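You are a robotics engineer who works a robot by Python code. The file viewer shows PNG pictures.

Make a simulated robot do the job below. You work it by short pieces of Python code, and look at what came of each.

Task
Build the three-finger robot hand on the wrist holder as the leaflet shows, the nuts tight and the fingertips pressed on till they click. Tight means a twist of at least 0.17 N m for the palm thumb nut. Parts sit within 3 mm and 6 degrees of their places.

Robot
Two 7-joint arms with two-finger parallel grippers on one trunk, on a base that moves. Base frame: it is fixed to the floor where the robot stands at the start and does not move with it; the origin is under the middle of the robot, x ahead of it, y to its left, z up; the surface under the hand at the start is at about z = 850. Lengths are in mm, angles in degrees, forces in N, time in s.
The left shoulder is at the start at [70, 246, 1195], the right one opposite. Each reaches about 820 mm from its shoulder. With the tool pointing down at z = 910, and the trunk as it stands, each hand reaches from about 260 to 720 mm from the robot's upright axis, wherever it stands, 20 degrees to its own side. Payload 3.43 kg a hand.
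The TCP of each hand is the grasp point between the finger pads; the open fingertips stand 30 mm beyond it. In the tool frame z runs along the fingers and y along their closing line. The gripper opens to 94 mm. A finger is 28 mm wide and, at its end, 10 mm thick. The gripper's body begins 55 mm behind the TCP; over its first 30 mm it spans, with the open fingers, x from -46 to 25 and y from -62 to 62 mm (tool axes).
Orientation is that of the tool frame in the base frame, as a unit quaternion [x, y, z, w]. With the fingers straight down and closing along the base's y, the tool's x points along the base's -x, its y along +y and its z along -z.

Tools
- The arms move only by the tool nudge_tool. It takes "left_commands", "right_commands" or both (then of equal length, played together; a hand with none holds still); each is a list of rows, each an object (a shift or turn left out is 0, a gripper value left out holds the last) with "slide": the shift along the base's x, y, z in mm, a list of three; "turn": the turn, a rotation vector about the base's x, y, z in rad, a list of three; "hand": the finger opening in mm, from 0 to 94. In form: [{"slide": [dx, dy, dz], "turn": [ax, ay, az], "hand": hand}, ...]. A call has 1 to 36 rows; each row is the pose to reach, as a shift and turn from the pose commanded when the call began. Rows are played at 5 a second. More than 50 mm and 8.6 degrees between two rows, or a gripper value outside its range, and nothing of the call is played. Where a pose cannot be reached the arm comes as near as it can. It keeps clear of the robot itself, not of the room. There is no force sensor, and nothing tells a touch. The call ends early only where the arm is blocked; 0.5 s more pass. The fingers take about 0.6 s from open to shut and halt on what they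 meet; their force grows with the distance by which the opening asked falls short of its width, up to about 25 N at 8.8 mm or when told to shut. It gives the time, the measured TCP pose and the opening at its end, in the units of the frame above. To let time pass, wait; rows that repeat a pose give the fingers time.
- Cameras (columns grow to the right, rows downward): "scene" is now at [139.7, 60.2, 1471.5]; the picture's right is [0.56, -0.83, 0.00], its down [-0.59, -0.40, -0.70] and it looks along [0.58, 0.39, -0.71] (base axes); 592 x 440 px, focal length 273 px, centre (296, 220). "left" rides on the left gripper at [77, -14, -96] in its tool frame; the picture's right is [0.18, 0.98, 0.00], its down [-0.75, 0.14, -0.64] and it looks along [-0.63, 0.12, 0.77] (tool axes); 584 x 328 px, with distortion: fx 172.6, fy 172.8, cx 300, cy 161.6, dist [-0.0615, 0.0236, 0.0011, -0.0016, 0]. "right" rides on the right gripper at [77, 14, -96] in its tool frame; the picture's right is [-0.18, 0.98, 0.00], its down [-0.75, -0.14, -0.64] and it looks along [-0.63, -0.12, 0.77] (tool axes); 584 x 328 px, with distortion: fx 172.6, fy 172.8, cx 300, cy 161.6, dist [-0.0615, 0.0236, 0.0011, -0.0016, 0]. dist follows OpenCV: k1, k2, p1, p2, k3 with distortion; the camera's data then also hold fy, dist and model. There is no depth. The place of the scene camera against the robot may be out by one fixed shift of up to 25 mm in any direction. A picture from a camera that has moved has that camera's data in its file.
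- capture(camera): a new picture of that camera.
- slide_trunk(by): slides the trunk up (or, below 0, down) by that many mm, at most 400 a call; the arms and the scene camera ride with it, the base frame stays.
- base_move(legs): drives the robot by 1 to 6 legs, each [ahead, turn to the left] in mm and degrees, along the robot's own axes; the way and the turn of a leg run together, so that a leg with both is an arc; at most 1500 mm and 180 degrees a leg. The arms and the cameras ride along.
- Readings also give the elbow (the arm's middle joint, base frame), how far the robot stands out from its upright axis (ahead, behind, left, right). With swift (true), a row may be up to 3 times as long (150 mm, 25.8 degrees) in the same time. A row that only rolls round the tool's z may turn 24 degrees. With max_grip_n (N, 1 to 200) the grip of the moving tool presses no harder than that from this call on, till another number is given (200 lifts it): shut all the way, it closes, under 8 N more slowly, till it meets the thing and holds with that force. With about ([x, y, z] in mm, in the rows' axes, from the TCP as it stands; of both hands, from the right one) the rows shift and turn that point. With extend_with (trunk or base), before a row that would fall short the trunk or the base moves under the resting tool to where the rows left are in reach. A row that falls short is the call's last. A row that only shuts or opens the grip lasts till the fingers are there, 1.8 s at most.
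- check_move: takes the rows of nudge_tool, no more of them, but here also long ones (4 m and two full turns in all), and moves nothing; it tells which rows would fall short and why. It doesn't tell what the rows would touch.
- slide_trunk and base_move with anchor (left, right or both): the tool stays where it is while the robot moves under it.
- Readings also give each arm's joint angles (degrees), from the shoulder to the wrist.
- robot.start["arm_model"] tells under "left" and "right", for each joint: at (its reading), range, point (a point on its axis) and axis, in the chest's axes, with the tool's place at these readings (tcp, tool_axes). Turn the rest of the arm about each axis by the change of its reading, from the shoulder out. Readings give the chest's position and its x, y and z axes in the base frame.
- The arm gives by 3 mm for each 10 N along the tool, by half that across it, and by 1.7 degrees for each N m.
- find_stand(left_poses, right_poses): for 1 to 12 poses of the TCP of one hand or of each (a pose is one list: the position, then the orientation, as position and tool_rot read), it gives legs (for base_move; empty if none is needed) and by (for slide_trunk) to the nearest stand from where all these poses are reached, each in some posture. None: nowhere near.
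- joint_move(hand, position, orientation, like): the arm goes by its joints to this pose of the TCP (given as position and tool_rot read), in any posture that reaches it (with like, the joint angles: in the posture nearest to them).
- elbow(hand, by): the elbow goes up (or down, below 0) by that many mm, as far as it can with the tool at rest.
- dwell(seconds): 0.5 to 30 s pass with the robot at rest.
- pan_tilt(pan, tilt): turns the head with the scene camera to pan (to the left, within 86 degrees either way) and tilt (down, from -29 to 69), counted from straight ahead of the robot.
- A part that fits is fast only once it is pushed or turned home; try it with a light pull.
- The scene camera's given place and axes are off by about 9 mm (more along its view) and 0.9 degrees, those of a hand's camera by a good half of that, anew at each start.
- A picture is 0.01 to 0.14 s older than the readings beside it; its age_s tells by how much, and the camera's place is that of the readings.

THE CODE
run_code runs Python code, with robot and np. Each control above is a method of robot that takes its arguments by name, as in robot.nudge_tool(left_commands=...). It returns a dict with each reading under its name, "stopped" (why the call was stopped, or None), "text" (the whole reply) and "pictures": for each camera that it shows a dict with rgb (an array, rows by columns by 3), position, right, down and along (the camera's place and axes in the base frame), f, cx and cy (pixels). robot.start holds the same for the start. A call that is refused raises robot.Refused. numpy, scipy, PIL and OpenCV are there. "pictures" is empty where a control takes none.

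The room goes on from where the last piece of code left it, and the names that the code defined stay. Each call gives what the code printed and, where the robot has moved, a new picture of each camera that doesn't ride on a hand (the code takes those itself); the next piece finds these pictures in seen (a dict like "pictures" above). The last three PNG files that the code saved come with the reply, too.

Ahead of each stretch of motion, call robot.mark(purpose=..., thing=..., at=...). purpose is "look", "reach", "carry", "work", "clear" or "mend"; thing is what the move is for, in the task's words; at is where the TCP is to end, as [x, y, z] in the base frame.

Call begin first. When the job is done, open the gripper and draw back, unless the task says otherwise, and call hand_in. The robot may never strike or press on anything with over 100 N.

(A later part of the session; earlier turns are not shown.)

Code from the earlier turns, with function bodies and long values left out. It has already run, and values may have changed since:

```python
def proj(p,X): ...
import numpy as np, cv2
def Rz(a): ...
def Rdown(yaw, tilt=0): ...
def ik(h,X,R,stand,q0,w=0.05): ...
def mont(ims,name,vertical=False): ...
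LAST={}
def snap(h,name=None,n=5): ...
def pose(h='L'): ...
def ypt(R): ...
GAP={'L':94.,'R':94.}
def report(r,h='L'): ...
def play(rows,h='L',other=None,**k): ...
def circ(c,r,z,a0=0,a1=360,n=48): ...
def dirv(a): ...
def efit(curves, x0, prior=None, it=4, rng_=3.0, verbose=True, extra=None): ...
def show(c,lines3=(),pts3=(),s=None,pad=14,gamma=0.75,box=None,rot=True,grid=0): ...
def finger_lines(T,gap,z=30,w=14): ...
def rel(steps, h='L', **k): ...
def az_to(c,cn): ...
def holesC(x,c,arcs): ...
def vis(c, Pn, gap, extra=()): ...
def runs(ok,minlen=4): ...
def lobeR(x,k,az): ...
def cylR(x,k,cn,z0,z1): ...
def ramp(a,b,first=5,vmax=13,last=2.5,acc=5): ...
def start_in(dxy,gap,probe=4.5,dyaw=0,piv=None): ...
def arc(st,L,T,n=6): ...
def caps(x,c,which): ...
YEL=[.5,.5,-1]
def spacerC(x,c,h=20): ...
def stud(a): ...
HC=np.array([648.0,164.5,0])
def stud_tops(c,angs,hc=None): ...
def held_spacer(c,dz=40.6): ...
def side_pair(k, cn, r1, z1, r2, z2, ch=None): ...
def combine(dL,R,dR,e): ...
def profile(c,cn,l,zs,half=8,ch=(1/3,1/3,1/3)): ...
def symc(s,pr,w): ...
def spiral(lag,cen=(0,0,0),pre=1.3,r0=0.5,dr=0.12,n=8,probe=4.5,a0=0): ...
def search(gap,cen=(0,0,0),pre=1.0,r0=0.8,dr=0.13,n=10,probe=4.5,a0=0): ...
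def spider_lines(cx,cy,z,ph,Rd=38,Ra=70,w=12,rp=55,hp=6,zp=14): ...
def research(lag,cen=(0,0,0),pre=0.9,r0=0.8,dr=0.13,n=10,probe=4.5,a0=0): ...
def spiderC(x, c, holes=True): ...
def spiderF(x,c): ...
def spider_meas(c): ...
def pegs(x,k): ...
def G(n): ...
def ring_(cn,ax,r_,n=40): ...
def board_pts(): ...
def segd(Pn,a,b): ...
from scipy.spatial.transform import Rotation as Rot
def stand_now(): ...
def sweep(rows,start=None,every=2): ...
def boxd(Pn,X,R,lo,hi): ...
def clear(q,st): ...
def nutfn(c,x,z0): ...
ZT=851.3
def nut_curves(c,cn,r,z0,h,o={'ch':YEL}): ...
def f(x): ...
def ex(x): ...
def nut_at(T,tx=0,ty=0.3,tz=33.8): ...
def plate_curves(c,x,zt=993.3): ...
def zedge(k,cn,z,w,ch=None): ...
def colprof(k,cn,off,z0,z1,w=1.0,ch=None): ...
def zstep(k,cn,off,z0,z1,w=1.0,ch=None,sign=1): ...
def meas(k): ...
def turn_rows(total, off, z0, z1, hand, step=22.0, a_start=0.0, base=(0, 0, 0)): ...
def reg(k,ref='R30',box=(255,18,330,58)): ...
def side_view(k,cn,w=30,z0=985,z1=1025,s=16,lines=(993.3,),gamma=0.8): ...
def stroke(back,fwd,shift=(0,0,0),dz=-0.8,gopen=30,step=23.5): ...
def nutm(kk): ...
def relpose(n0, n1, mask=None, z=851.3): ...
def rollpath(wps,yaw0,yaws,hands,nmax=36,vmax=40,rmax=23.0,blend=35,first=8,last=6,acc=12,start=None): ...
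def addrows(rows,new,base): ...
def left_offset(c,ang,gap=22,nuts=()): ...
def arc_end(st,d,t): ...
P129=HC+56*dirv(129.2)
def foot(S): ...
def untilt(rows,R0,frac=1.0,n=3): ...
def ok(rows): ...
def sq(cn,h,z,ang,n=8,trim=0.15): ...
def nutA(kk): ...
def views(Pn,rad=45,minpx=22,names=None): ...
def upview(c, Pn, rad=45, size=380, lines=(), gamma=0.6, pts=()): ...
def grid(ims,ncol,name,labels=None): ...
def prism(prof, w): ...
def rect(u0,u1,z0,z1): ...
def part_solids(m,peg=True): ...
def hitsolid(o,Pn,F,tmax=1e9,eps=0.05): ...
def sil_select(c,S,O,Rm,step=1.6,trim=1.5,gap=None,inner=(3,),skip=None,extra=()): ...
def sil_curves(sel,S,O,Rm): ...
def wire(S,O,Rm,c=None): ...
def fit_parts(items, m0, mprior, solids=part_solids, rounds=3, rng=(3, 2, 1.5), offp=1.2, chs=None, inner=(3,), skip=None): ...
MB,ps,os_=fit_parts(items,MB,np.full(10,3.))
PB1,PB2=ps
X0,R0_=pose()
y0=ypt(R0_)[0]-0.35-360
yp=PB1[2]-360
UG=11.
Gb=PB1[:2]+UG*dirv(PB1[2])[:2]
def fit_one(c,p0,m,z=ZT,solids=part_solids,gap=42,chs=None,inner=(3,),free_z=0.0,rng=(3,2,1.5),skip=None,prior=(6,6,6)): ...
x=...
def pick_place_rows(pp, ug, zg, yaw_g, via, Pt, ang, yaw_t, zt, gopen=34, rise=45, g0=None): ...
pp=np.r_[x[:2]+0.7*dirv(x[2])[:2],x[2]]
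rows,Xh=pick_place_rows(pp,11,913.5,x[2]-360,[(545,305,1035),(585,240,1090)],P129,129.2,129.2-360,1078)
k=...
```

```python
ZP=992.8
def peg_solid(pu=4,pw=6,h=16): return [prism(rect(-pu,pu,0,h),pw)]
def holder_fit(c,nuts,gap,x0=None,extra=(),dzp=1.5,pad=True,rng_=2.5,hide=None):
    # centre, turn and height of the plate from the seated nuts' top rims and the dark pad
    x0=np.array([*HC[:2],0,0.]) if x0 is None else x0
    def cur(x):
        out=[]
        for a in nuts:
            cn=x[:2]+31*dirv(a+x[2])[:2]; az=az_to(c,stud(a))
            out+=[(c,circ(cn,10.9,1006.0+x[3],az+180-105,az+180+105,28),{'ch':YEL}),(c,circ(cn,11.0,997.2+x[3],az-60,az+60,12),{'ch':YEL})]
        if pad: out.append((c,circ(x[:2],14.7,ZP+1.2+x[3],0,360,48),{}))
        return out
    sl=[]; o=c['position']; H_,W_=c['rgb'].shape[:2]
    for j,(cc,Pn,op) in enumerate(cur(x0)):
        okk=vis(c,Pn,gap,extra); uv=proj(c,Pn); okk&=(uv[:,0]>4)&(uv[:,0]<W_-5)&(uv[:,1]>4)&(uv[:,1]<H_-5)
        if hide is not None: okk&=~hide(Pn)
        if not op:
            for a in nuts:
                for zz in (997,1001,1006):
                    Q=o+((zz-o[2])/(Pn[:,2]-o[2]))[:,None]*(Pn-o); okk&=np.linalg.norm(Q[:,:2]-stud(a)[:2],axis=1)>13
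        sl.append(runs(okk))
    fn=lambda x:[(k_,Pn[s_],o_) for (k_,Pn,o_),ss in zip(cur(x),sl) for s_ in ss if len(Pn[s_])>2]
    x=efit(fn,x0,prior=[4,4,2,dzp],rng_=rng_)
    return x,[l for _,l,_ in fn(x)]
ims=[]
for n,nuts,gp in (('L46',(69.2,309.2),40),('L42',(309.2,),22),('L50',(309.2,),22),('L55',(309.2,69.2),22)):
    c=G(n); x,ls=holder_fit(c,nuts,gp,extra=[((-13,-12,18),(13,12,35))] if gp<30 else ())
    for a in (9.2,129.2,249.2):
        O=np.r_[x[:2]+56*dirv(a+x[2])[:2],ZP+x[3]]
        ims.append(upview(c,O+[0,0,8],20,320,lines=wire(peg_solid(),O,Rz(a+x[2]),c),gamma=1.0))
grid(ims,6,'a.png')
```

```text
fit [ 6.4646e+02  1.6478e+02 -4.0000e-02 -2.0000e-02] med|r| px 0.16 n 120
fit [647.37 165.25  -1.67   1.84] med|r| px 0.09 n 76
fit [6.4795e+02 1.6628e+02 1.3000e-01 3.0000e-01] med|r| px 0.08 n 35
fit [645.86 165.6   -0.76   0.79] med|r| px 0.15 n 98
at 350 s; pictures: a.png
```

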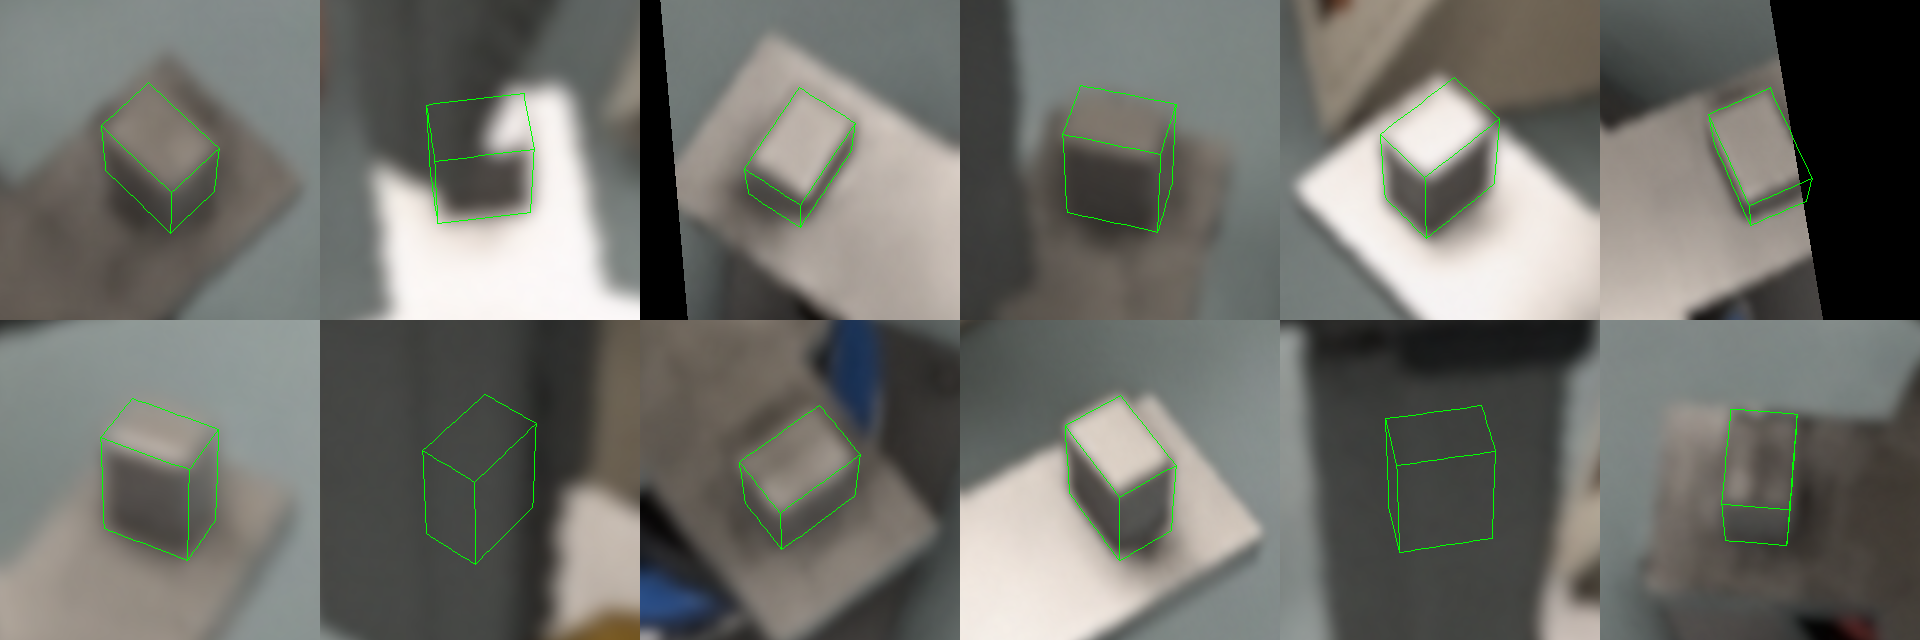

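```python
def vedge(k,cn,off,z0,z1,ch=None,sign=0,rng=2.5):
    # lateral place (mm, across the watcher's line of sight) of an upright edge near off
    from scipy.ndimage import map_coordinates
    a=az_to(k,cn); e=dirv(a+90); os_=np.arange(off-rng,off+rng,0.05); im=k['rgb'].astype(float); g=im.mean(2) if ch is None else im@np.array(ch); pr=[]
    for z in np.linspace(z0,z1,12):
        uv=proj(k,np.c_[cn[0]+os_*e[0],cn[1]+os_*e[1],np.full(len(os_),z)]); pr.append(map_coordinates(g,[uv[:,1],uv[:,0]],order=3))
    d=np.gradient(np.mean(pr,0)); d=abs(d) if sign==0 else sign*d; i=np.argmax(d); m=(d>0.5*d[i])&(abs(os_-os_[i])<1.5)
    return (os_[m]*d[m]).sum()/d[m].sum()
def corners_lat(k,cn,ang,hu,hv):
    a=az_to(k,cn); e=dirv(a+90); f_=dirv(a); D=np.linalg.norm((k['position']-cn)[:2]); out=[]
    for su,sv in ((1,1),(1,-1),(-1,-1),(-1,1)):
        p=su*hu*dirv(ang)+sv*hv*dirv(ang+90); out.append(p@e*D/(D-p@f_))
    return np.sort(out)
c=G('L57'); kk=reg(G('R57')); X,R=c['T']
print('expected root',corners_lat(kk,P129,129.2,10.5,10.5).round(1),'peg',corners_lat(kk,P129,129.2,4,6).round(1))
print('root',vedge(kk,P129,-14,1018,1030),vedge(kk,P129,14.5,1016.5,1021),'peg',vedge(kk,P129,-7.3,996,1006),vedge(kk,P129,5,1007,1008.3))
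zb=zstep(kk,P129,-3,1012,1020,5,None,-1); zp=zstep(kk,P129,0,1005,1011,3,None,1); print('bottom',zb,'peg top',zp)
def held_fit(c,m,O0,ang,zlim=34,solids=part_solids,chs=None,gap=21,free_z=1e-3):
    skip=lambda Pn,Pw:Pn[:,2]>zlim
    return fit_one(c,np.r_[O0[:2],ang],m,z=O0[2],solids=solids,gap=gap-3,chs=chs,skip=skip,rng=(2.5,2,1.5),prior=(4,4,1.0),free_z=free_z)
O=X+R@[11,0.4,62.2]; S=part_solids(MB)
def hider(c,S,O,Rm,grow=-1.5): 
    o=Rm.T@(c['position']-O)
    return lambda Pw:np.any([hitsolid(o,(Pw-O)@Rm,F,0.999,eps=grow) for _,F,_ in S],0)
xh,ls=holder_fit(c,(189.2,69.2),21,hide=hider(c,S,O,Rz(129.2)))
O[2]=ZP+xh[3]+16+(zb-zp); print('root z',O[2],'tool z',X[2]-O[2])
xr=held_fit(c,MB,O,129.2)
Pg=xh[:2]+56*dirv(129.2+xh[2])[:2]; d=Pg-xr[:2]; print('shift',d.round(2),'along u %.2f v %.2f'%(d@dirv(129.2)[:2],d@dirv(219.2)[:2]),'yaw',129.2+xh[2]-xr[2]); e=dirv(az_to(kk,P129)+90); print('along e',d@e[:2],e)
mont([upview(c,np.r_[P129[:2]-10*dirv(129.2)[:2],1005],60,800,lines=ls+wire(S,np.r_[xr[:2],O[2]],Rz(xr[2]),c)),side_view(kk,P129,w=25,z0=985,z1=1040,s=14,lines=(1008.8,))],'a.png')
```

```text
expected root [-14.8  -2.    2.2  14.6] peg [-6.8 -0.4  0.4  6.7]
root -14.795159007912739 15.660200839848812 peg -7.971713977268066 5.299669595158621
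bottom 1016.1893176915619 peg top 1009.228846254009
fit [ 6.4625e+02  1.6498e+02  2.8000e-01 -2.0000e-02] med|r| px 0.18 n 128
root z 1015.7357404542042 tool z 61.89902449862393
fit [612.93 209.46 127.66   0.  ] med|r| px 0.17 n 55
shift [-2.28 -1.25] along u 0.47 v 2.56 yaw 1.8186818262407627
along e -1.9084004426488435 [ 0.97026047 -0.24206326  0.        ]
at 350 s; pictures: a.png
```

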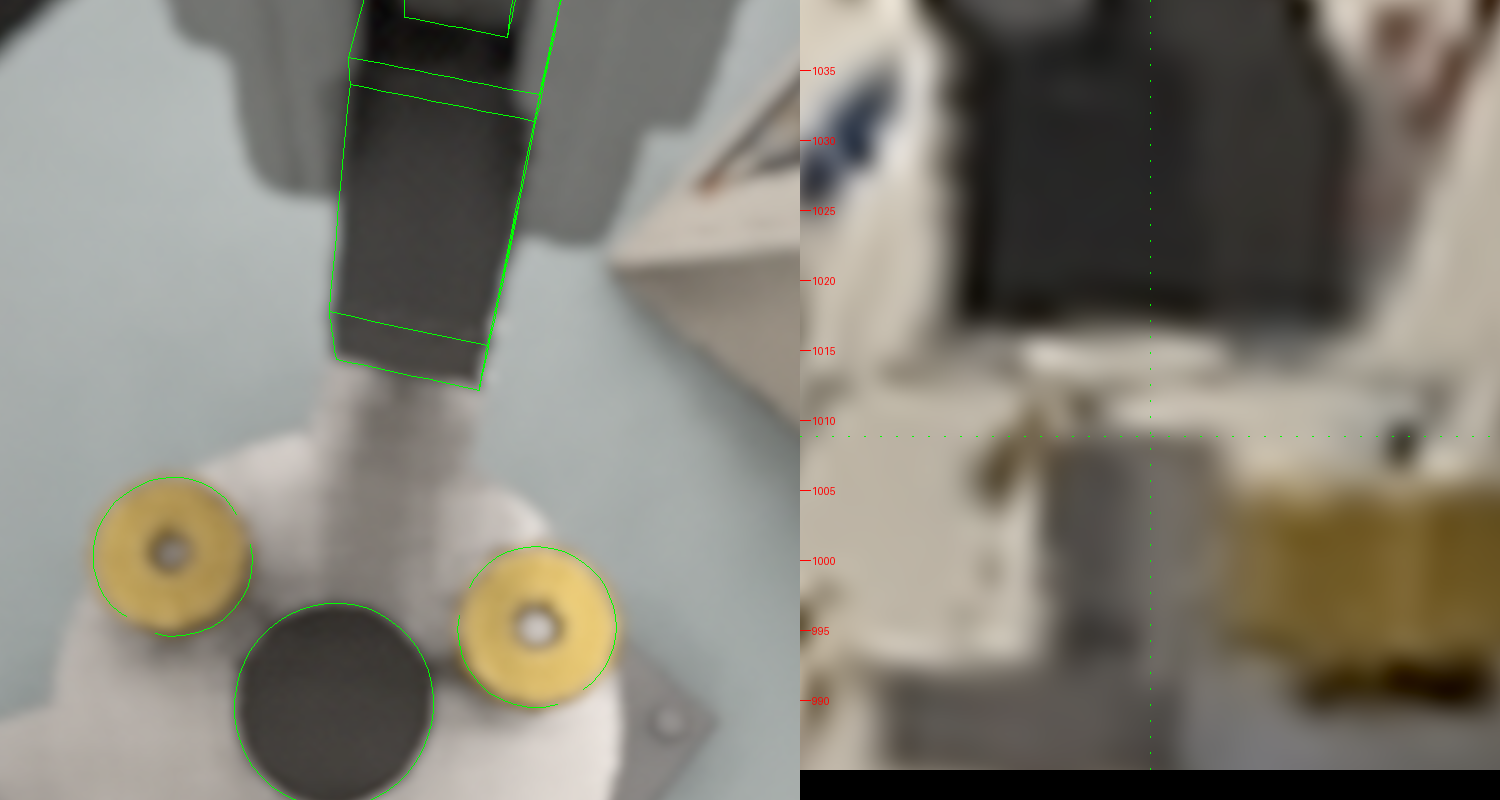

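```python
def held_fit(c,m,O0,ang,zlim=34,solids=part_solids,chs=None,gap=21,free_z=1e-3,zlo=-1):
    x=np.array(O0[:2],float); S=solids(m); Rm=Rz(ang); skip=lambda Pn,Pw:(Pn[:,2]>zlim)|(Pn[:,2]<zlo)
    for r_ in (2.5,1.5):
        sel=sil_select(c,S,np.r_[x,O0[2]],Rm,gap=gap-3,skip=skip)
        x=efit(lambda x:[(c,l,{'ch':chs} if chs is not None else {}) for l in sil_curves(sel,S,np.r_[x,O0[2]],Rm)],x,prior=[4,4],rng_=r_,it=2,verbose=r_<2)
    return np.r_[x,ang]
xr=held_fit(c,MB,O,ypt(R)[0]); d=Pg-xr[:2]; print(d.round(2),d@e[:2])
robot.mark(purpose='carry',thing='black root',at=[604,217,1066])
X,R,lag=start_in(d,7.0,probe=4.5,dyaw=0.3,piv=xr)
k=snap('R','R58',5); kk=reg(k); zb2=zstep(kk,P129,-11,1000,1014,1.5,None,-1); print('bottom',zb2, 'came down',zb-zb2)
side_view(kk,P129,w=30,z0=985,z1=1050,s=12,lines=(1008.8,)).save('a.png')
```

```text
fit [612.82 209.38] med|r| px 0.24 n 59
[-2.17 -1.17] -1.8236041718232072
t 350.8 stopped None | TCP [ 603.28  215.72 1071.72] (129.27, [0.52, -0.28]) gap 21.1 | q [83.8, 12.2, 96.1, 92.2, -57.5, -116.2, -106.7] elbow [547.4, 546.9, 1234.3] chest [160.5, 306.6, 1262.5]
lag 5.59
bottom 1009.959045874541 came down 6.230271817020935
at 351 s; pictures: scene, a.png
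```

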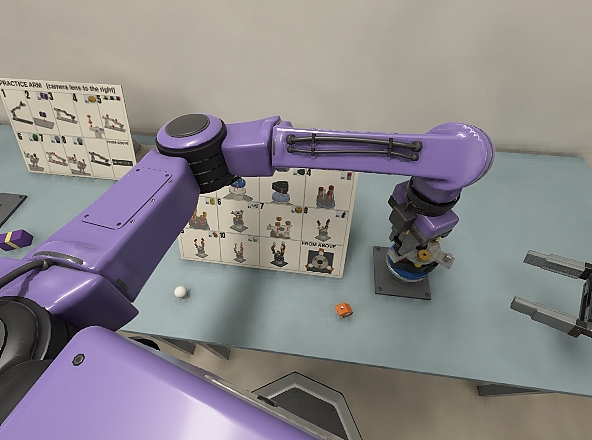

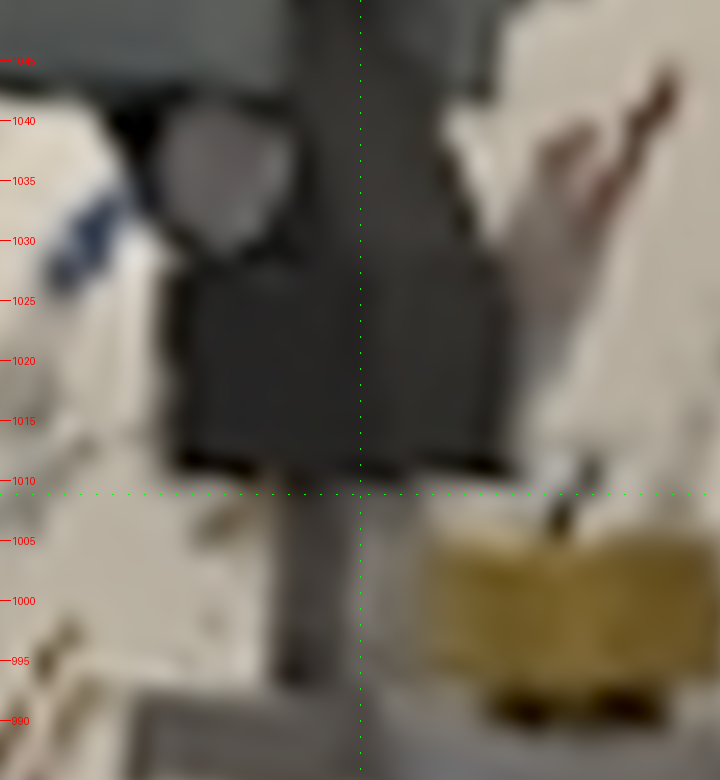

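```python
c=snap('L','L58',7); X,R=c['T']
def root_offset(c,kk,ang,nuts,zb=None,O=None,m=MB,show_=True,ug=11,tz=62):
    X,R=c['T']; O=X+R@[ug,0.4,tz] if O is None else O; S=part_solids(m)
    xh,ls=holder_fit(c,nuts,21,hide=hider(c,S,O,Rz(ang)))
    xr=held_fit(c,m,O,ypt(R)[0])
    Pg=xh[:2]+56*dirv(ang+xh[2])[:2]; d=Pg-xr[:2]; e=dirv(az_to(kk,HC+56*dirv(ang))+90)
    print('gap by left %.2f'%(O[2]-ZP-16-xh[3]),'shift',d.round(2),'u %.2f v %.2f'%(d@dirv(ang)[:2],d@dirv(ang+90)[:2]),'along e %.2f'%(d@e[:2]),'dyaw %.2f'%((ang+xh[2]-xr[2]+180)%360-180),'root in tool',((np.r_[xr[:2],O[2]]-X)@R).round(2))
    return d,xr,xh,upview(c,np.r_[Pg-10*dirv(ang)[:2],1005],60,800,lines=ls+wire(S,np.r_[xr[:2],O[2]],Rz(xr[2]),c)+sq(Pg,4,ZP+xh[3],ang))
d,xr,xh,im=root_offset(c,kk,129.2,(189.2,69.2))
d0,xr0,xh0,im0=root_offset(G('L57'),kk,129.2,(189.2,69.2))
print('root',vedge(kk,P129,-16,1013,1024),vedge(kk,P129,13,1011,1016),'peg',vedge(kk,P129,-7.3,996,1006),vedge(kk,P129,5,1007,1008.3))
mont([im,upview(c,np.r_[P129[:2],1003],25,800,gamma=0.8)],'a.png')
```

```text
fit [6.4603e+02 1.6452e+02 3.9000e-01 8.9000e-01] med|r| px 0.20 n 126
fit [610.1  206.95] med|r| px 0.20 n 56
gap by left 0.13 shift [0.24 0.72] u 0.41 v -0.64 along e 0.05 dyaw 0.32 root in tool [10.53  0.51 62.  ]
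fit [ 6.4625e+02  1.6498e+02  2.8000e-01 -2.0000e-02] med|r| px 0.18 n 128
fit [612.8  209.39] med|r| px 0.24 n 59
gap by left 6.90 shift [-2.16 -1.19] u 0.44 v 2.42 along e -1.81 dyaw 0.35 root in tool [10.6   0.58 62.  ]
root -17.254816271342435 13.29713997185154 peg -7.5907665716607395 5.606478584135392
at 351 s; pictures: a.png
```

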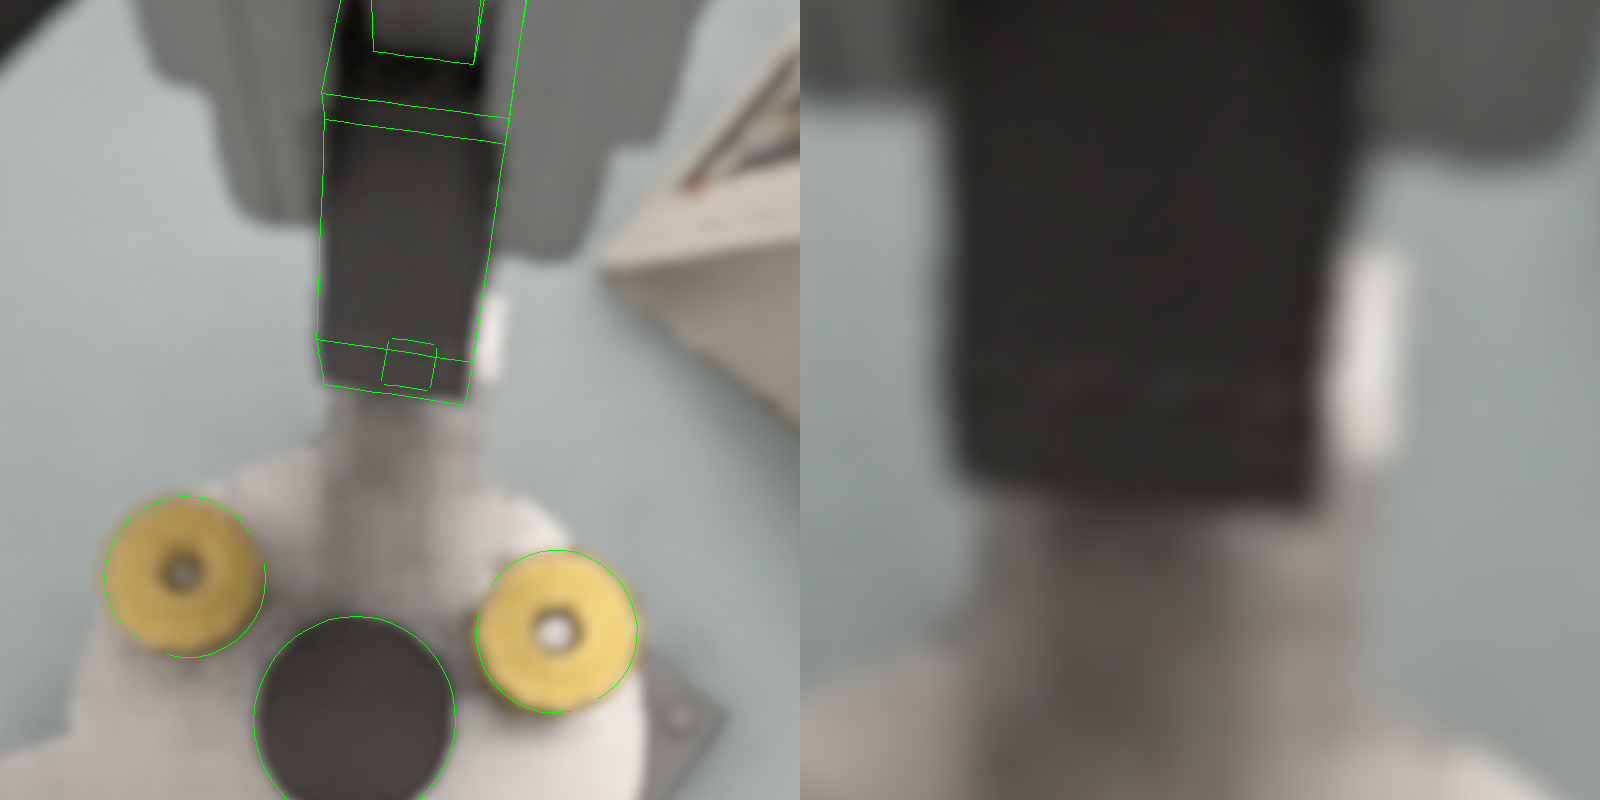

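```python
robot.mark(purpose='carry',thing='black root',at=[604,216,1066])
X,R,lag=research(5.3,cen=(0.6,0.3),pre=1.0,r0=0.5,dr=0.1,n=8,probe=4.0)
k=snap('R','R59',5); kk=reg(k); zb3=zstep(kk,P129,-12,996,1014,1.5,None,-1); print('bottom',zb3, 'came down',zb2-zb3)
side_view(kk,P129,w=30,z0=985,z1=1050,s=12,lines=(1008.8,)).save('a.png')
```

```text
t 354.1 stopped None | TCP [ 605.93  216.16 1067.84] (129.28, [0.13, -0.13]) gap 20.7 | q [84.1, 12.2, 96.1, 91.9, -56.7, -116.7, -106.6] elbow [545.5, 543.1, 1232.7] chest [161.5, 307.1, 1258.6]
lag 0.12
bottom 1004.7568477801767 came down 5.202198094364235
at 354 s; pictures: scene, a.png
```

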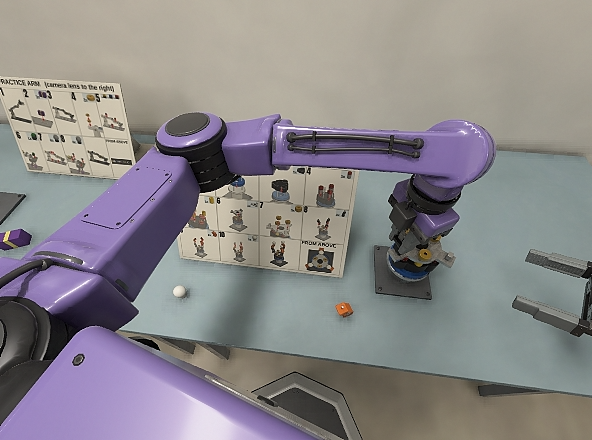

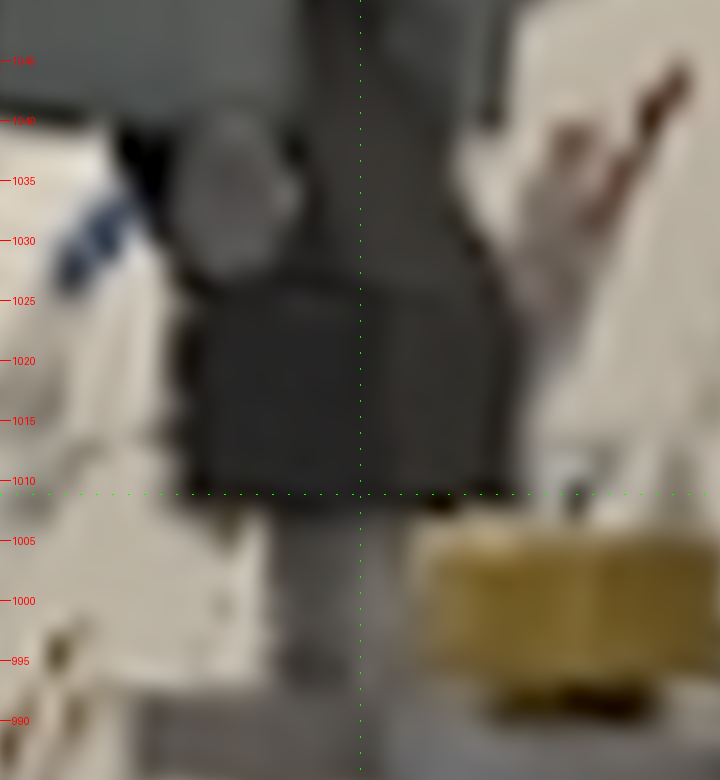

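```python
def ztip(kk): return zstep(kk,P129,-25,1015,1050,2,None,-1)
t0=ztip(kk); Xa,_=pose()
robot.mark(purpose='carry',thing='black root',at=[606,216,1053])
X,R=rel([([0,0,-2.5],0),([0,0,-6],0)]); k=snap('R','R60',3); kk=reg(k); print(t0-ztip(kk),Xa[2]-X[2])
if t0-ztip(kk)>4.5:
    X,R=rel([([0,0,-3],0),([0,0,-6.5],0),([0,0,-9],0),([0,0,-10.5],0)]); k=snap('R','R61',5); kk=reg(k); print(t0-ztip(kk),Xa[2]-X[2])
side_view(kk,P129,w=30,z0=980,z1=1045,s=12,lines=(992.8,)).save('a.png')
```

```text
t 354.9 stopped None | TCP [ 604.77  216.25 1061.63] (129.22, [0.07, 0.0]) gap 20.7 | q [83.6, 12.1, 95.8, 91.8, -57.5, -116.1, -107.0] elbow [546.8, 548.4, 1230.1] chest [161.4, 307.3, 1258.6]
5.723329324484894 6.215013136130665
t 355.9 stopped None | TCP [ 604.12  215.68 1053.6 ] (129.3, [0.43, -0.17]) gap 20.7 | q [82.7, 12.2, 95.3, 91.9, -59.2, -115.0, -107.6] elbow [550.4, 545.3, 1223.6] chest [161.4, 306.6, 1257.9]
14.13673168330206 14.245871225443352
at 356 s; pictures: scene, a.png
```

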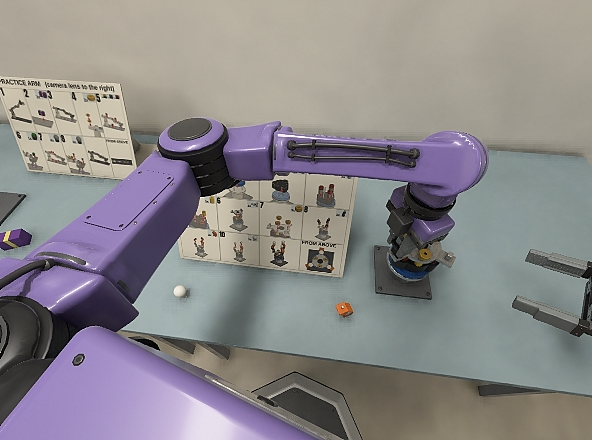

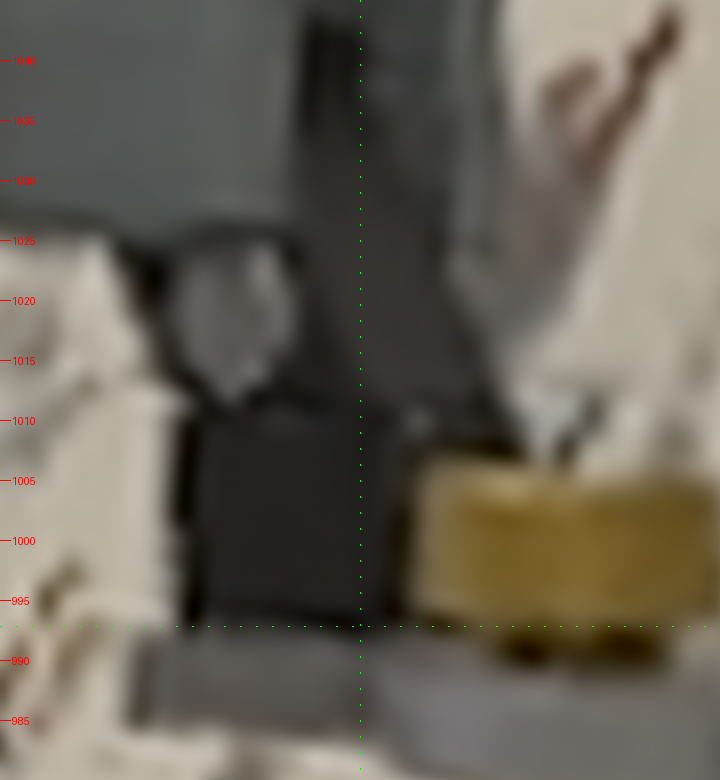

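```python
c=snap('L','L61',5)
X,R=c['T']
try:
    d,xr,xh,im=root_offset(c,kk,129.2,(189.2,69.2))
except Exception as ex_: print(ex_)
print('root',vedge(kk,P129,-15.5,996,1008))
X0,R0_=pose(); y0=ypt(R0_)[0]
rows=[dict(slide=[0,0,1.5],hand=34)]+rollpath([X0+[0,0,1.5],X0+[0,0,48],X0+[12,-6,62]],y0,[y0,y0,y0+14],[34,36,42],rmax=8.3,blend=10,start=X0)
robot.mark(purpose='clear',thing='black root',at=(X0+[12,-6,62]).round(0).tolist())
X,R=play(rows); c=snap('L','L62',3); k=snap('R','R62',5)
S1n=arc_end(stand_now(),190,-20); print(S1n)
qq=np.array(LAST['r']['left_joint angles'])
for t in np.linspace(0.2,1,5):
    S=arc_end(stand_now(),190*t,-20*t); qq,e_=ik('left',X,R,S,qq); print(qq.round(0),round(e_,1),clear(qq,S))
mont([im,side_view(reg(k),HC,w=80,z0=975,z1=1100,s=6,lines=())],'a.png')
```

```text
fit [6.4597e+02 1.6350e+02 3.4000e-01 9.0000e-02] med|r| px 0.22 n 126
fit [612.25 208.03] med|r| px 0.19 n 31
gap by left -17.22 shift [-1.93 -1.35] u 0.17 v 2.34 along e -1.54 dyaw 0.24 root in tool [10.63 -1.21 62.  ]
root -16.150134631424606
t 357.5 stopped None | TCP [ 617.79  212.87 1113.42] (143.64, [-0.04, -0.05]) gap 41.7 | q [91.3, 10.7, 95.6, 87.6, -49.2, -117.9, -93.6] elbow [547.0, 539.0, 1267.2] chest [161.7, 306.5, 1260.2]
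(342, 256, -26.2, 1260)
[  93.   19.   94.  100.  -48. -116.  -86.] 0.0 {'fore': 147, 'wrist': 162, 'body': 111, 'cam': 152, 'ez': 1275}
[  94.   26.   93.  112.  -47. -114.  -78.] 0.0 {'fore': 139, 'wrist': 162, 'body': 111, 'cam': 152, 'ez': 1282}
[  96.   32.   92.  123.  -46. -112.  -70.] 0.0 {'fore': 137, 'wrist': 162, 'body': 111, 'cam': 152, 'ez': 1289}
[  98.   38.   92.  133.  -45. -110.  -63.] 0.0 {'fore': 140, 'wrist': 162, 'body': 111, 'cam': 152, 'ez': 1296}
[ 100.   41.   92.  142.  -43. -108.  -55.] 2.6 {'fore': 146, 'wrist': 163, 'body': 112, 'cam': 154, 'ez': 1304}
at 357 s; pictures: scene, a.png
```

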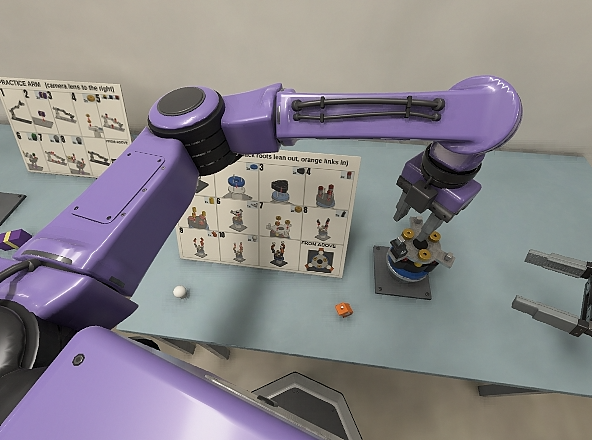

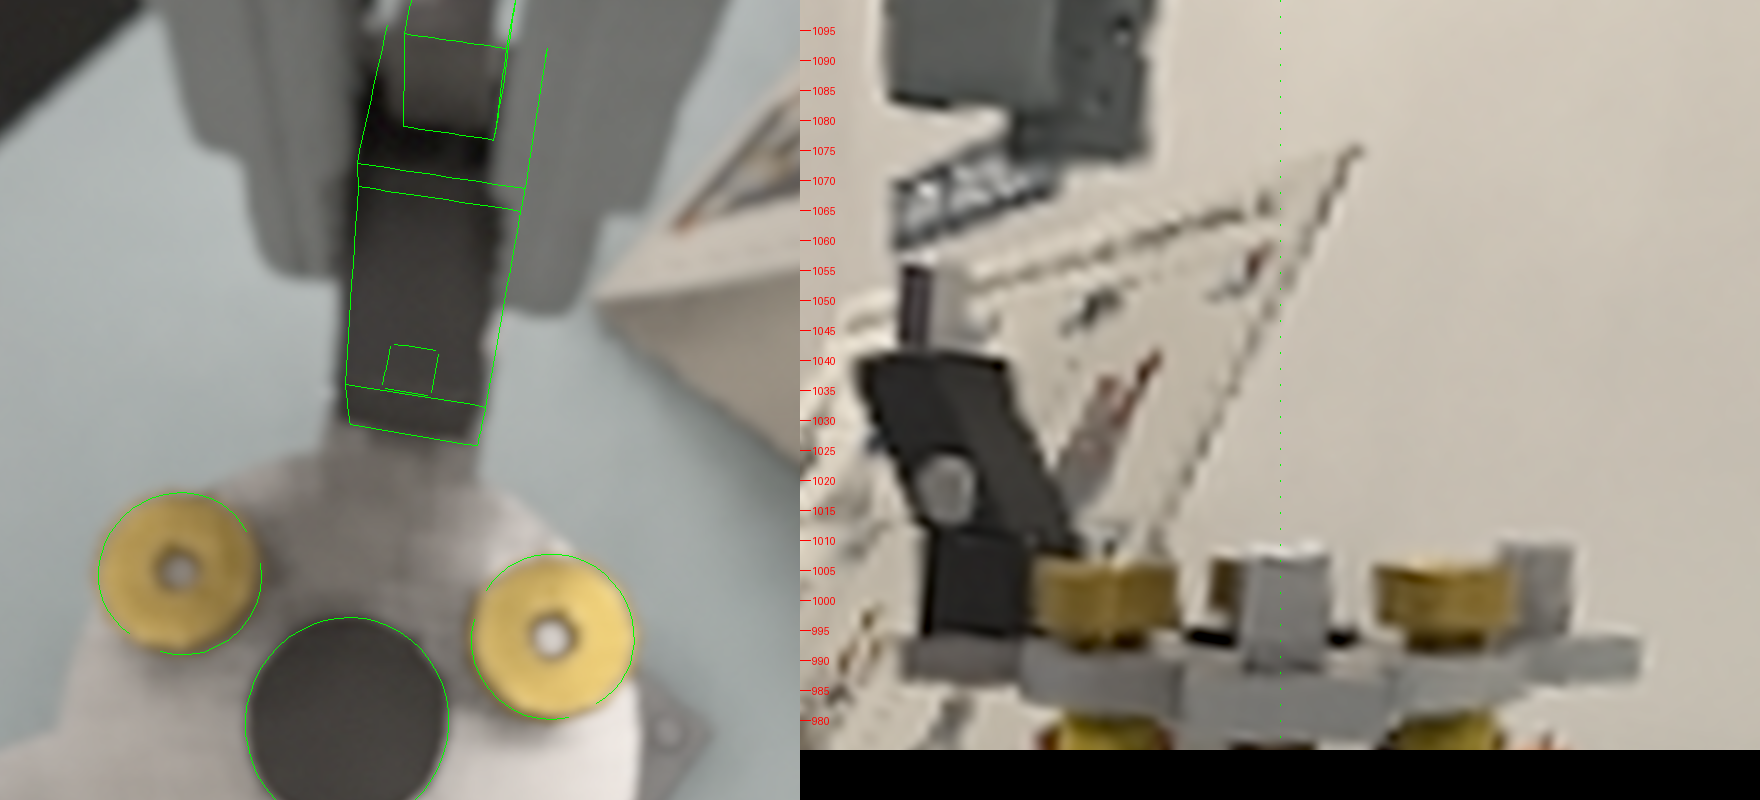

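```python
X0,R0_=pose(); y0=ypt(R0_)[0]
rows=rollpath([X0,[715,195,1105]],y0,[y0,y0+50],[42,42],rmax=8.3)
if ok(rows):
    robot.mark(purpose='reach',thing='second black root',at=[715,195,1105])
    X,R=play(rows)
    r=robot.base_move(legs=[[190,-20]],anchor='both'); LAST['r']=r; report(r); print(r['robot x, y, heading'], r['right_position'], r['right_elbow'])
    s_=snap('S','S11',3); c=snap('L','L63',3); k=snap('R','R63',5)
    mont([upview(s_,[860,690,885],130,900,gamma=0.8),upview(c,[640,180,1020],90,900,gamma=0.8)],'a.png')
```

```text
t 359.5 stopped None | TCP [ 714.44  192.49 1104.98] (-166.5, [-0.03, 0.11]) gap 41.7 | q [94.9, -1.3, 88.2, 56.2, -48.6, -111.2, -66.8] elbow [541.0, 477.9, 1290.7] chest [162.6, 307.3, 1262.7]
t 364.1 stopped None | TCP [ 712.74  188.51 1105.64] (-167.33, [0.06, -0.21]) gap 41.7 | q [105.9, 45.8, 81.8, 129.2, -47.2, -103.2, -26.6] elbow [791.0, 516.5, 1317.0] chest [342.9, 255.6, 1258.8]
[342.2, 257.5, -26.5] [578.6, -15.2, 1052.7] [222.4, -277.5, 1245.9]
at 364 s; pictures: scene, a.png
```

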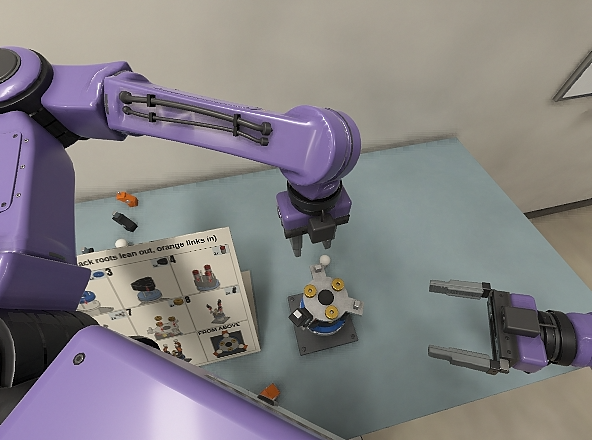

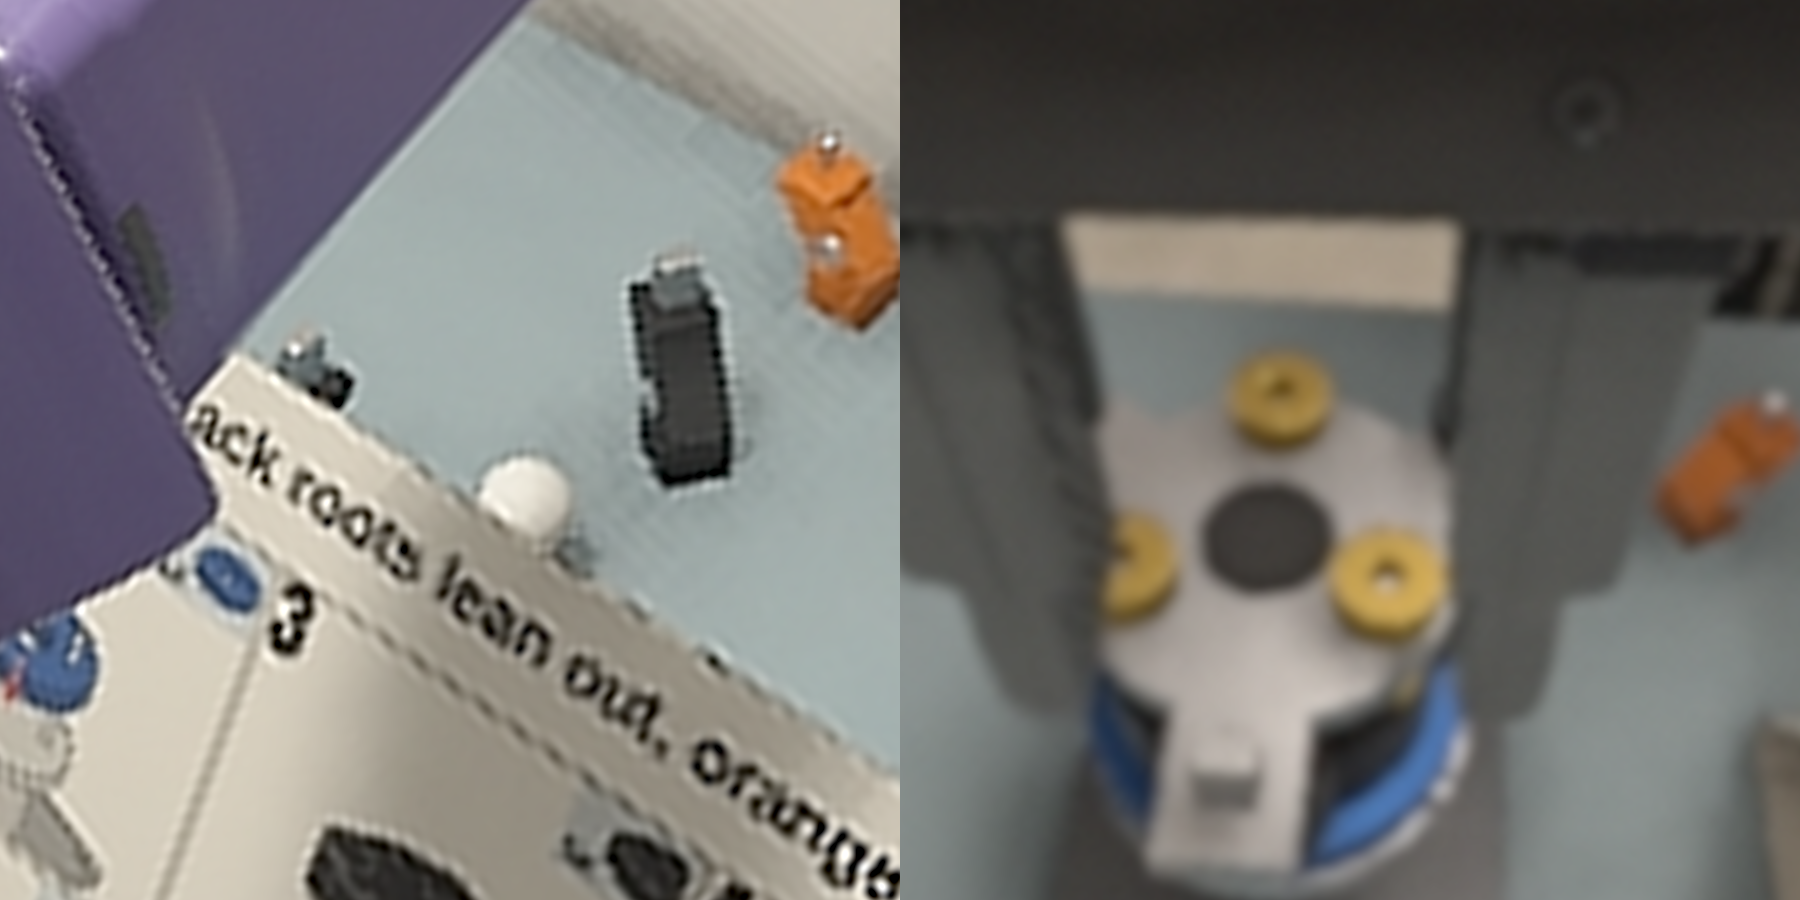

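```python
X0,R0_=pose(); y0=ypt(R0_)[0]; yp=PB2[2]
Gb=PB2[:2]+11*dirv(PB2[2])[:2]
W_=[X0,[880,225,1075],[925,420,1035],np.r_[Gb+[-2,-20],1005],np.r_[Gb,985],np.r_[Gb,960]]
rows=rollpath(W_,y0,[y0,y0+62,y0+135,yp-10,yp-2,yp],[42]*6,rmax=8.4,blend=45)
rows=untilt(rows,R0_,0.6)
print(len(rows)); sweep(rows,every=3)
if ok(rows):
    robot.mark(purpose='reach',thing='second black root',at=[*Gb.round(0),960])
    X,R=play(rows); c=snap('L','L64',5); print(clear(np.array(LAST['r']['left_joint angles']),stand_now()))
    x=fit_one(c,PB2,MB,free_z=1.0)
    upview(c,np.r_[Gb,887],55,700,lines=wire(part_solids(MB),np.r_[x[:2],ZT+x[3]],Rz(x[2]),c)+finger_lines(c['T'],42)).save('a.png')
    show(c,box=(0,0,584,328),s=3).save('b.png')
```

```text
30
0 [ 726.  191. 1103.] 42 [ 106.   46.   81.  127.  -48. -103.  -24.] 0.0 {'fore': 144, 'wrist': 133, 'body': 78, 'cam': 113, 'ez': 1315}
3 [ 793.  206. 1091.] 42 [ 106.   50.   76.  119.  -50. -101.  -12.] 0.0 {'fore': 142, 'wrist': 124, 'body': 71, 'cam': 110, 'ez': 1310}
6 [ 861.  221. 1079.] 42 [106.  51.  73. 109. -51. -99.  -0.] 0.0 {'fore': 154, 'wrist': 141, 'body': 97, 'cam': 127, 'ez': 1307}
9 [ 891.  273. 1065.] 42 [108.  59.  69. 108. -54. -98.  16.] 0.0 {'fore': 157, 'wrist': 136, 'body': 96, 'cam': 119, 'ez': 1301}
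12 [ 906.  340. 1051.] 42 [110.  70.  65. 110. -56. -98.  33.] 0.0 {'fore': 148, 'wrist': 137, 'body': 104, 'cam': 109, 'ez': 1289}
15 [ 922.  406. 1038.] 42 [111.  80.  62. 109. -59. -99.  48.] 0.0 {'fore': 129, 'wrist': 156, 'body': 134, 'cam': 106, 'ez': 1274}
18 [ 927.  472. 1028.] 42 [ 112.   89.   62.  108.  -61. -100.   64.] 0.0 {'fore': 107, 'wrist': 169, 'body': 166, 'cam': 108, 'ez': 1258}
21 [ 930.  537. 1020.] 42 [ 111.   97.   63.  105.  -62. -102.   80.] 0.0 {'fore': 86, 'wrist': 181, 'body': 195, 'cam': 122, 'ez': 1244}
24 [ 933.  603. 1012.] 42 [ 111.  102.   64.   99.  -63. -102.   95.] 0.0 {'fore': 72, 'wrist': 192, 'body': 186, 'cam': 150, 'ez': 1235}
27 [937. 667. 994.] 42 [109. 104.  63.  90. -64. -99. 107.] 0.0 {'fore': 62, 'wrist': 204, 'body': 188, 'cam': 191, 'ez': 1232}
29 [938. 676. 960.] 42 [108. 102.  59.  87. -66. -91. 108.] 0.0 {'fore': 56, 'wrist': 206, 'body': 196, 'cam': 207, 'ez': 1232}
left hand would fall short: row 23, 24, 25, 26, 27, 28, 29, 30 (row 23: joint 1, 7 at its end (1 is at the shoulder); short by 6.0 mm and 87.0 degrees; another posture of the arm reaches the last pose; with extend_with the robot looks for a place from which the rows are in reach)
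at 364 s; pictures: scene
```

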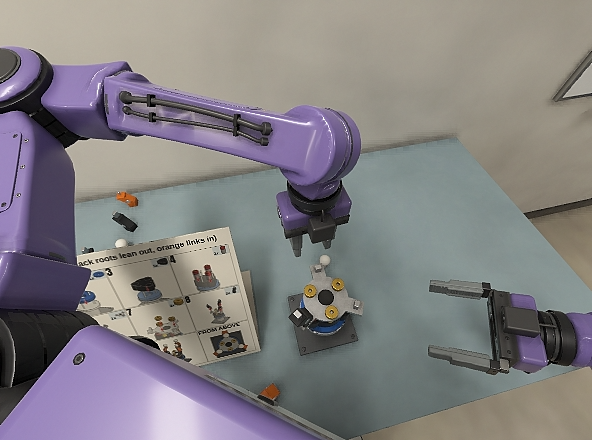

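```python
def untilt(rows,R0,frac=1.0,n=3):
    z=R0[:,2]; rv=np.cross(z,[0,0,-1.])*frac; out=[]
    for i,w in enumerate(rows):
        t=np.array(w.get('turn',[0,0,0]),float); v=(Rot.from_rotvec(t)*Rot.from_rotvec(rv*min(1,(i+1)/n))).as_rotvec(); a=np.linalg.norm(v)
        if a>1e-6:
            cand=[v/a*(a+2*np.pi*j) for j in (-2,-1,0,1)]; v=min(cand,key=lambda u:np.linalg.norm(u-t))
        out.append(dict(w,turn=v.round(6).tolist()))
    return out
robot.mark(purpose='reach',thing='second black root',at=[713,188,1105])
r=robot.elbow(hand='left',by=110); LAST['r']=r; report(r)
X0,R0_=pose(); y0=ypt(R0_)[0]; W_[0]=X0
rows=rollpath(W_,y0,[y0,y0+62,y0+135,yp-10,yp-2,yp],[42]*6,rmax=8.4,blend=45)
sweep(rows,every=4)
if ok(rows):
    robot.mark(purpose='reach',thing='second black root',at=[*Gb.round(0),960])
    X,R=play(rows); c=snap('L','L64',5); print(clear(np.array(LAST['r']['left_joint angles']),stand_now()))
    x=fit_one(c,PB2,MB,free_z=1.0)
    upview(c,np.r_[Gb,887],55,700,lines=wire(part_solids(MB),np.r_[x[:2],ZT+x[3]],Rz(x[2]),c)+finger_lines(c['T'],42)).save('a.png')
    show(c,box=(0,0,584,328),s=3).save('b.png')
```

```text
t 365.4 stopped None | TCP [ 712.34  188.22 1105.85] (-167.29, [0.11, -0.17]) gap 41.7 | q [136.9, 35.6, 52.5, 129.1, -41.7, -75.6, -45.2] elbow [745.2, 495.8, 1428.0] chest [341.0, 254.6, 1259.0]
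0 [ 726.  191. 1103.] 42 [137.  35.  51. 127. -42. -75. -43.] 0.0 {'fore': 173, 'wrist': 133, 'body': 78, 'cam': 113, 'ez': 1429}
4 [ 816.  211. 1087.] 42 [137.  37.  40. 116. -41. -73. -27.] 0.0 {'fore': 165, 'wrist': 127, 'body': 77, 'cam': 114, 'ez': 1423}
8 [ 886.  251. 1070.] 42 [138.  37.  30. 107. -39. -69.  -9.] 0.0 {'fore': 173, 'wrist': 141, 'body': 100, 'cam': 124, 'ez': 1419}
12 [ 906.  340. 1052.] 42 [147.  43.  13. 110. -41. -63.  11.] 0.0 {'fore': 167, 'wrist': 137, 'body': 104, 'cam': 109, 'ez': 1425}
16 [ 925.  428. 1034.] 42 [155.  46.  -4. 109. -39. -58.  27.] 0.0 {'fore': 182, 'wrist': 162, 'body': 145, 'cam': 107, 'ez': 1429}
20 [ 929.  515. 1023.] 42 [161.  45. -20. 106. -33. -53.  42.] 0.0 {'fore': 186, 'wrist': 177, 'body': 190, 'cam': 115, 'ez': 1435}
24 [ 933.  603. 1012.] 42 [161.  46. -32.  99. -23. -50.  56.] 0.0 {'fore': 189, 'wrist': 193, 'body': 186, 'cam': 150, 'ez': 1431}
28 [938. 676. 972.] 42 [154.  52. -37.  88. -15. -48.  69.] 0.0 {'fore': 176, 'wrist': 207, 'body': 193, 'cam': 203, 'ez': 1397}
29 [938. 676. 960.] 42 [152.  53. -35.  87. -15. -47.  70.] 0.0 {'fore': 171, 'wrist': 207, 'body': 196, 'cam': 208, 'ez': 1389}
t 372.7 stopped None | TCP [937.31 679.11 958.24] (68.21, [-0.06, -0.26]) gap 41.7 | q [147.8, 49.9, -36.5, 86.7, -7.0, -45.1, 63.0] elbow [717.4, 600.8, 1395.1] chest [341.5, 256.3, 1258.4]
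{'fore': 174, 'wrist': 207, 'body': 196, 'cam': 208, 'ez': 1392}
fit [932.59 667.26  68.37   1.02] med|r| px 0.15 n 166
at 373 s; pictures: scene, a.png, b.png
```

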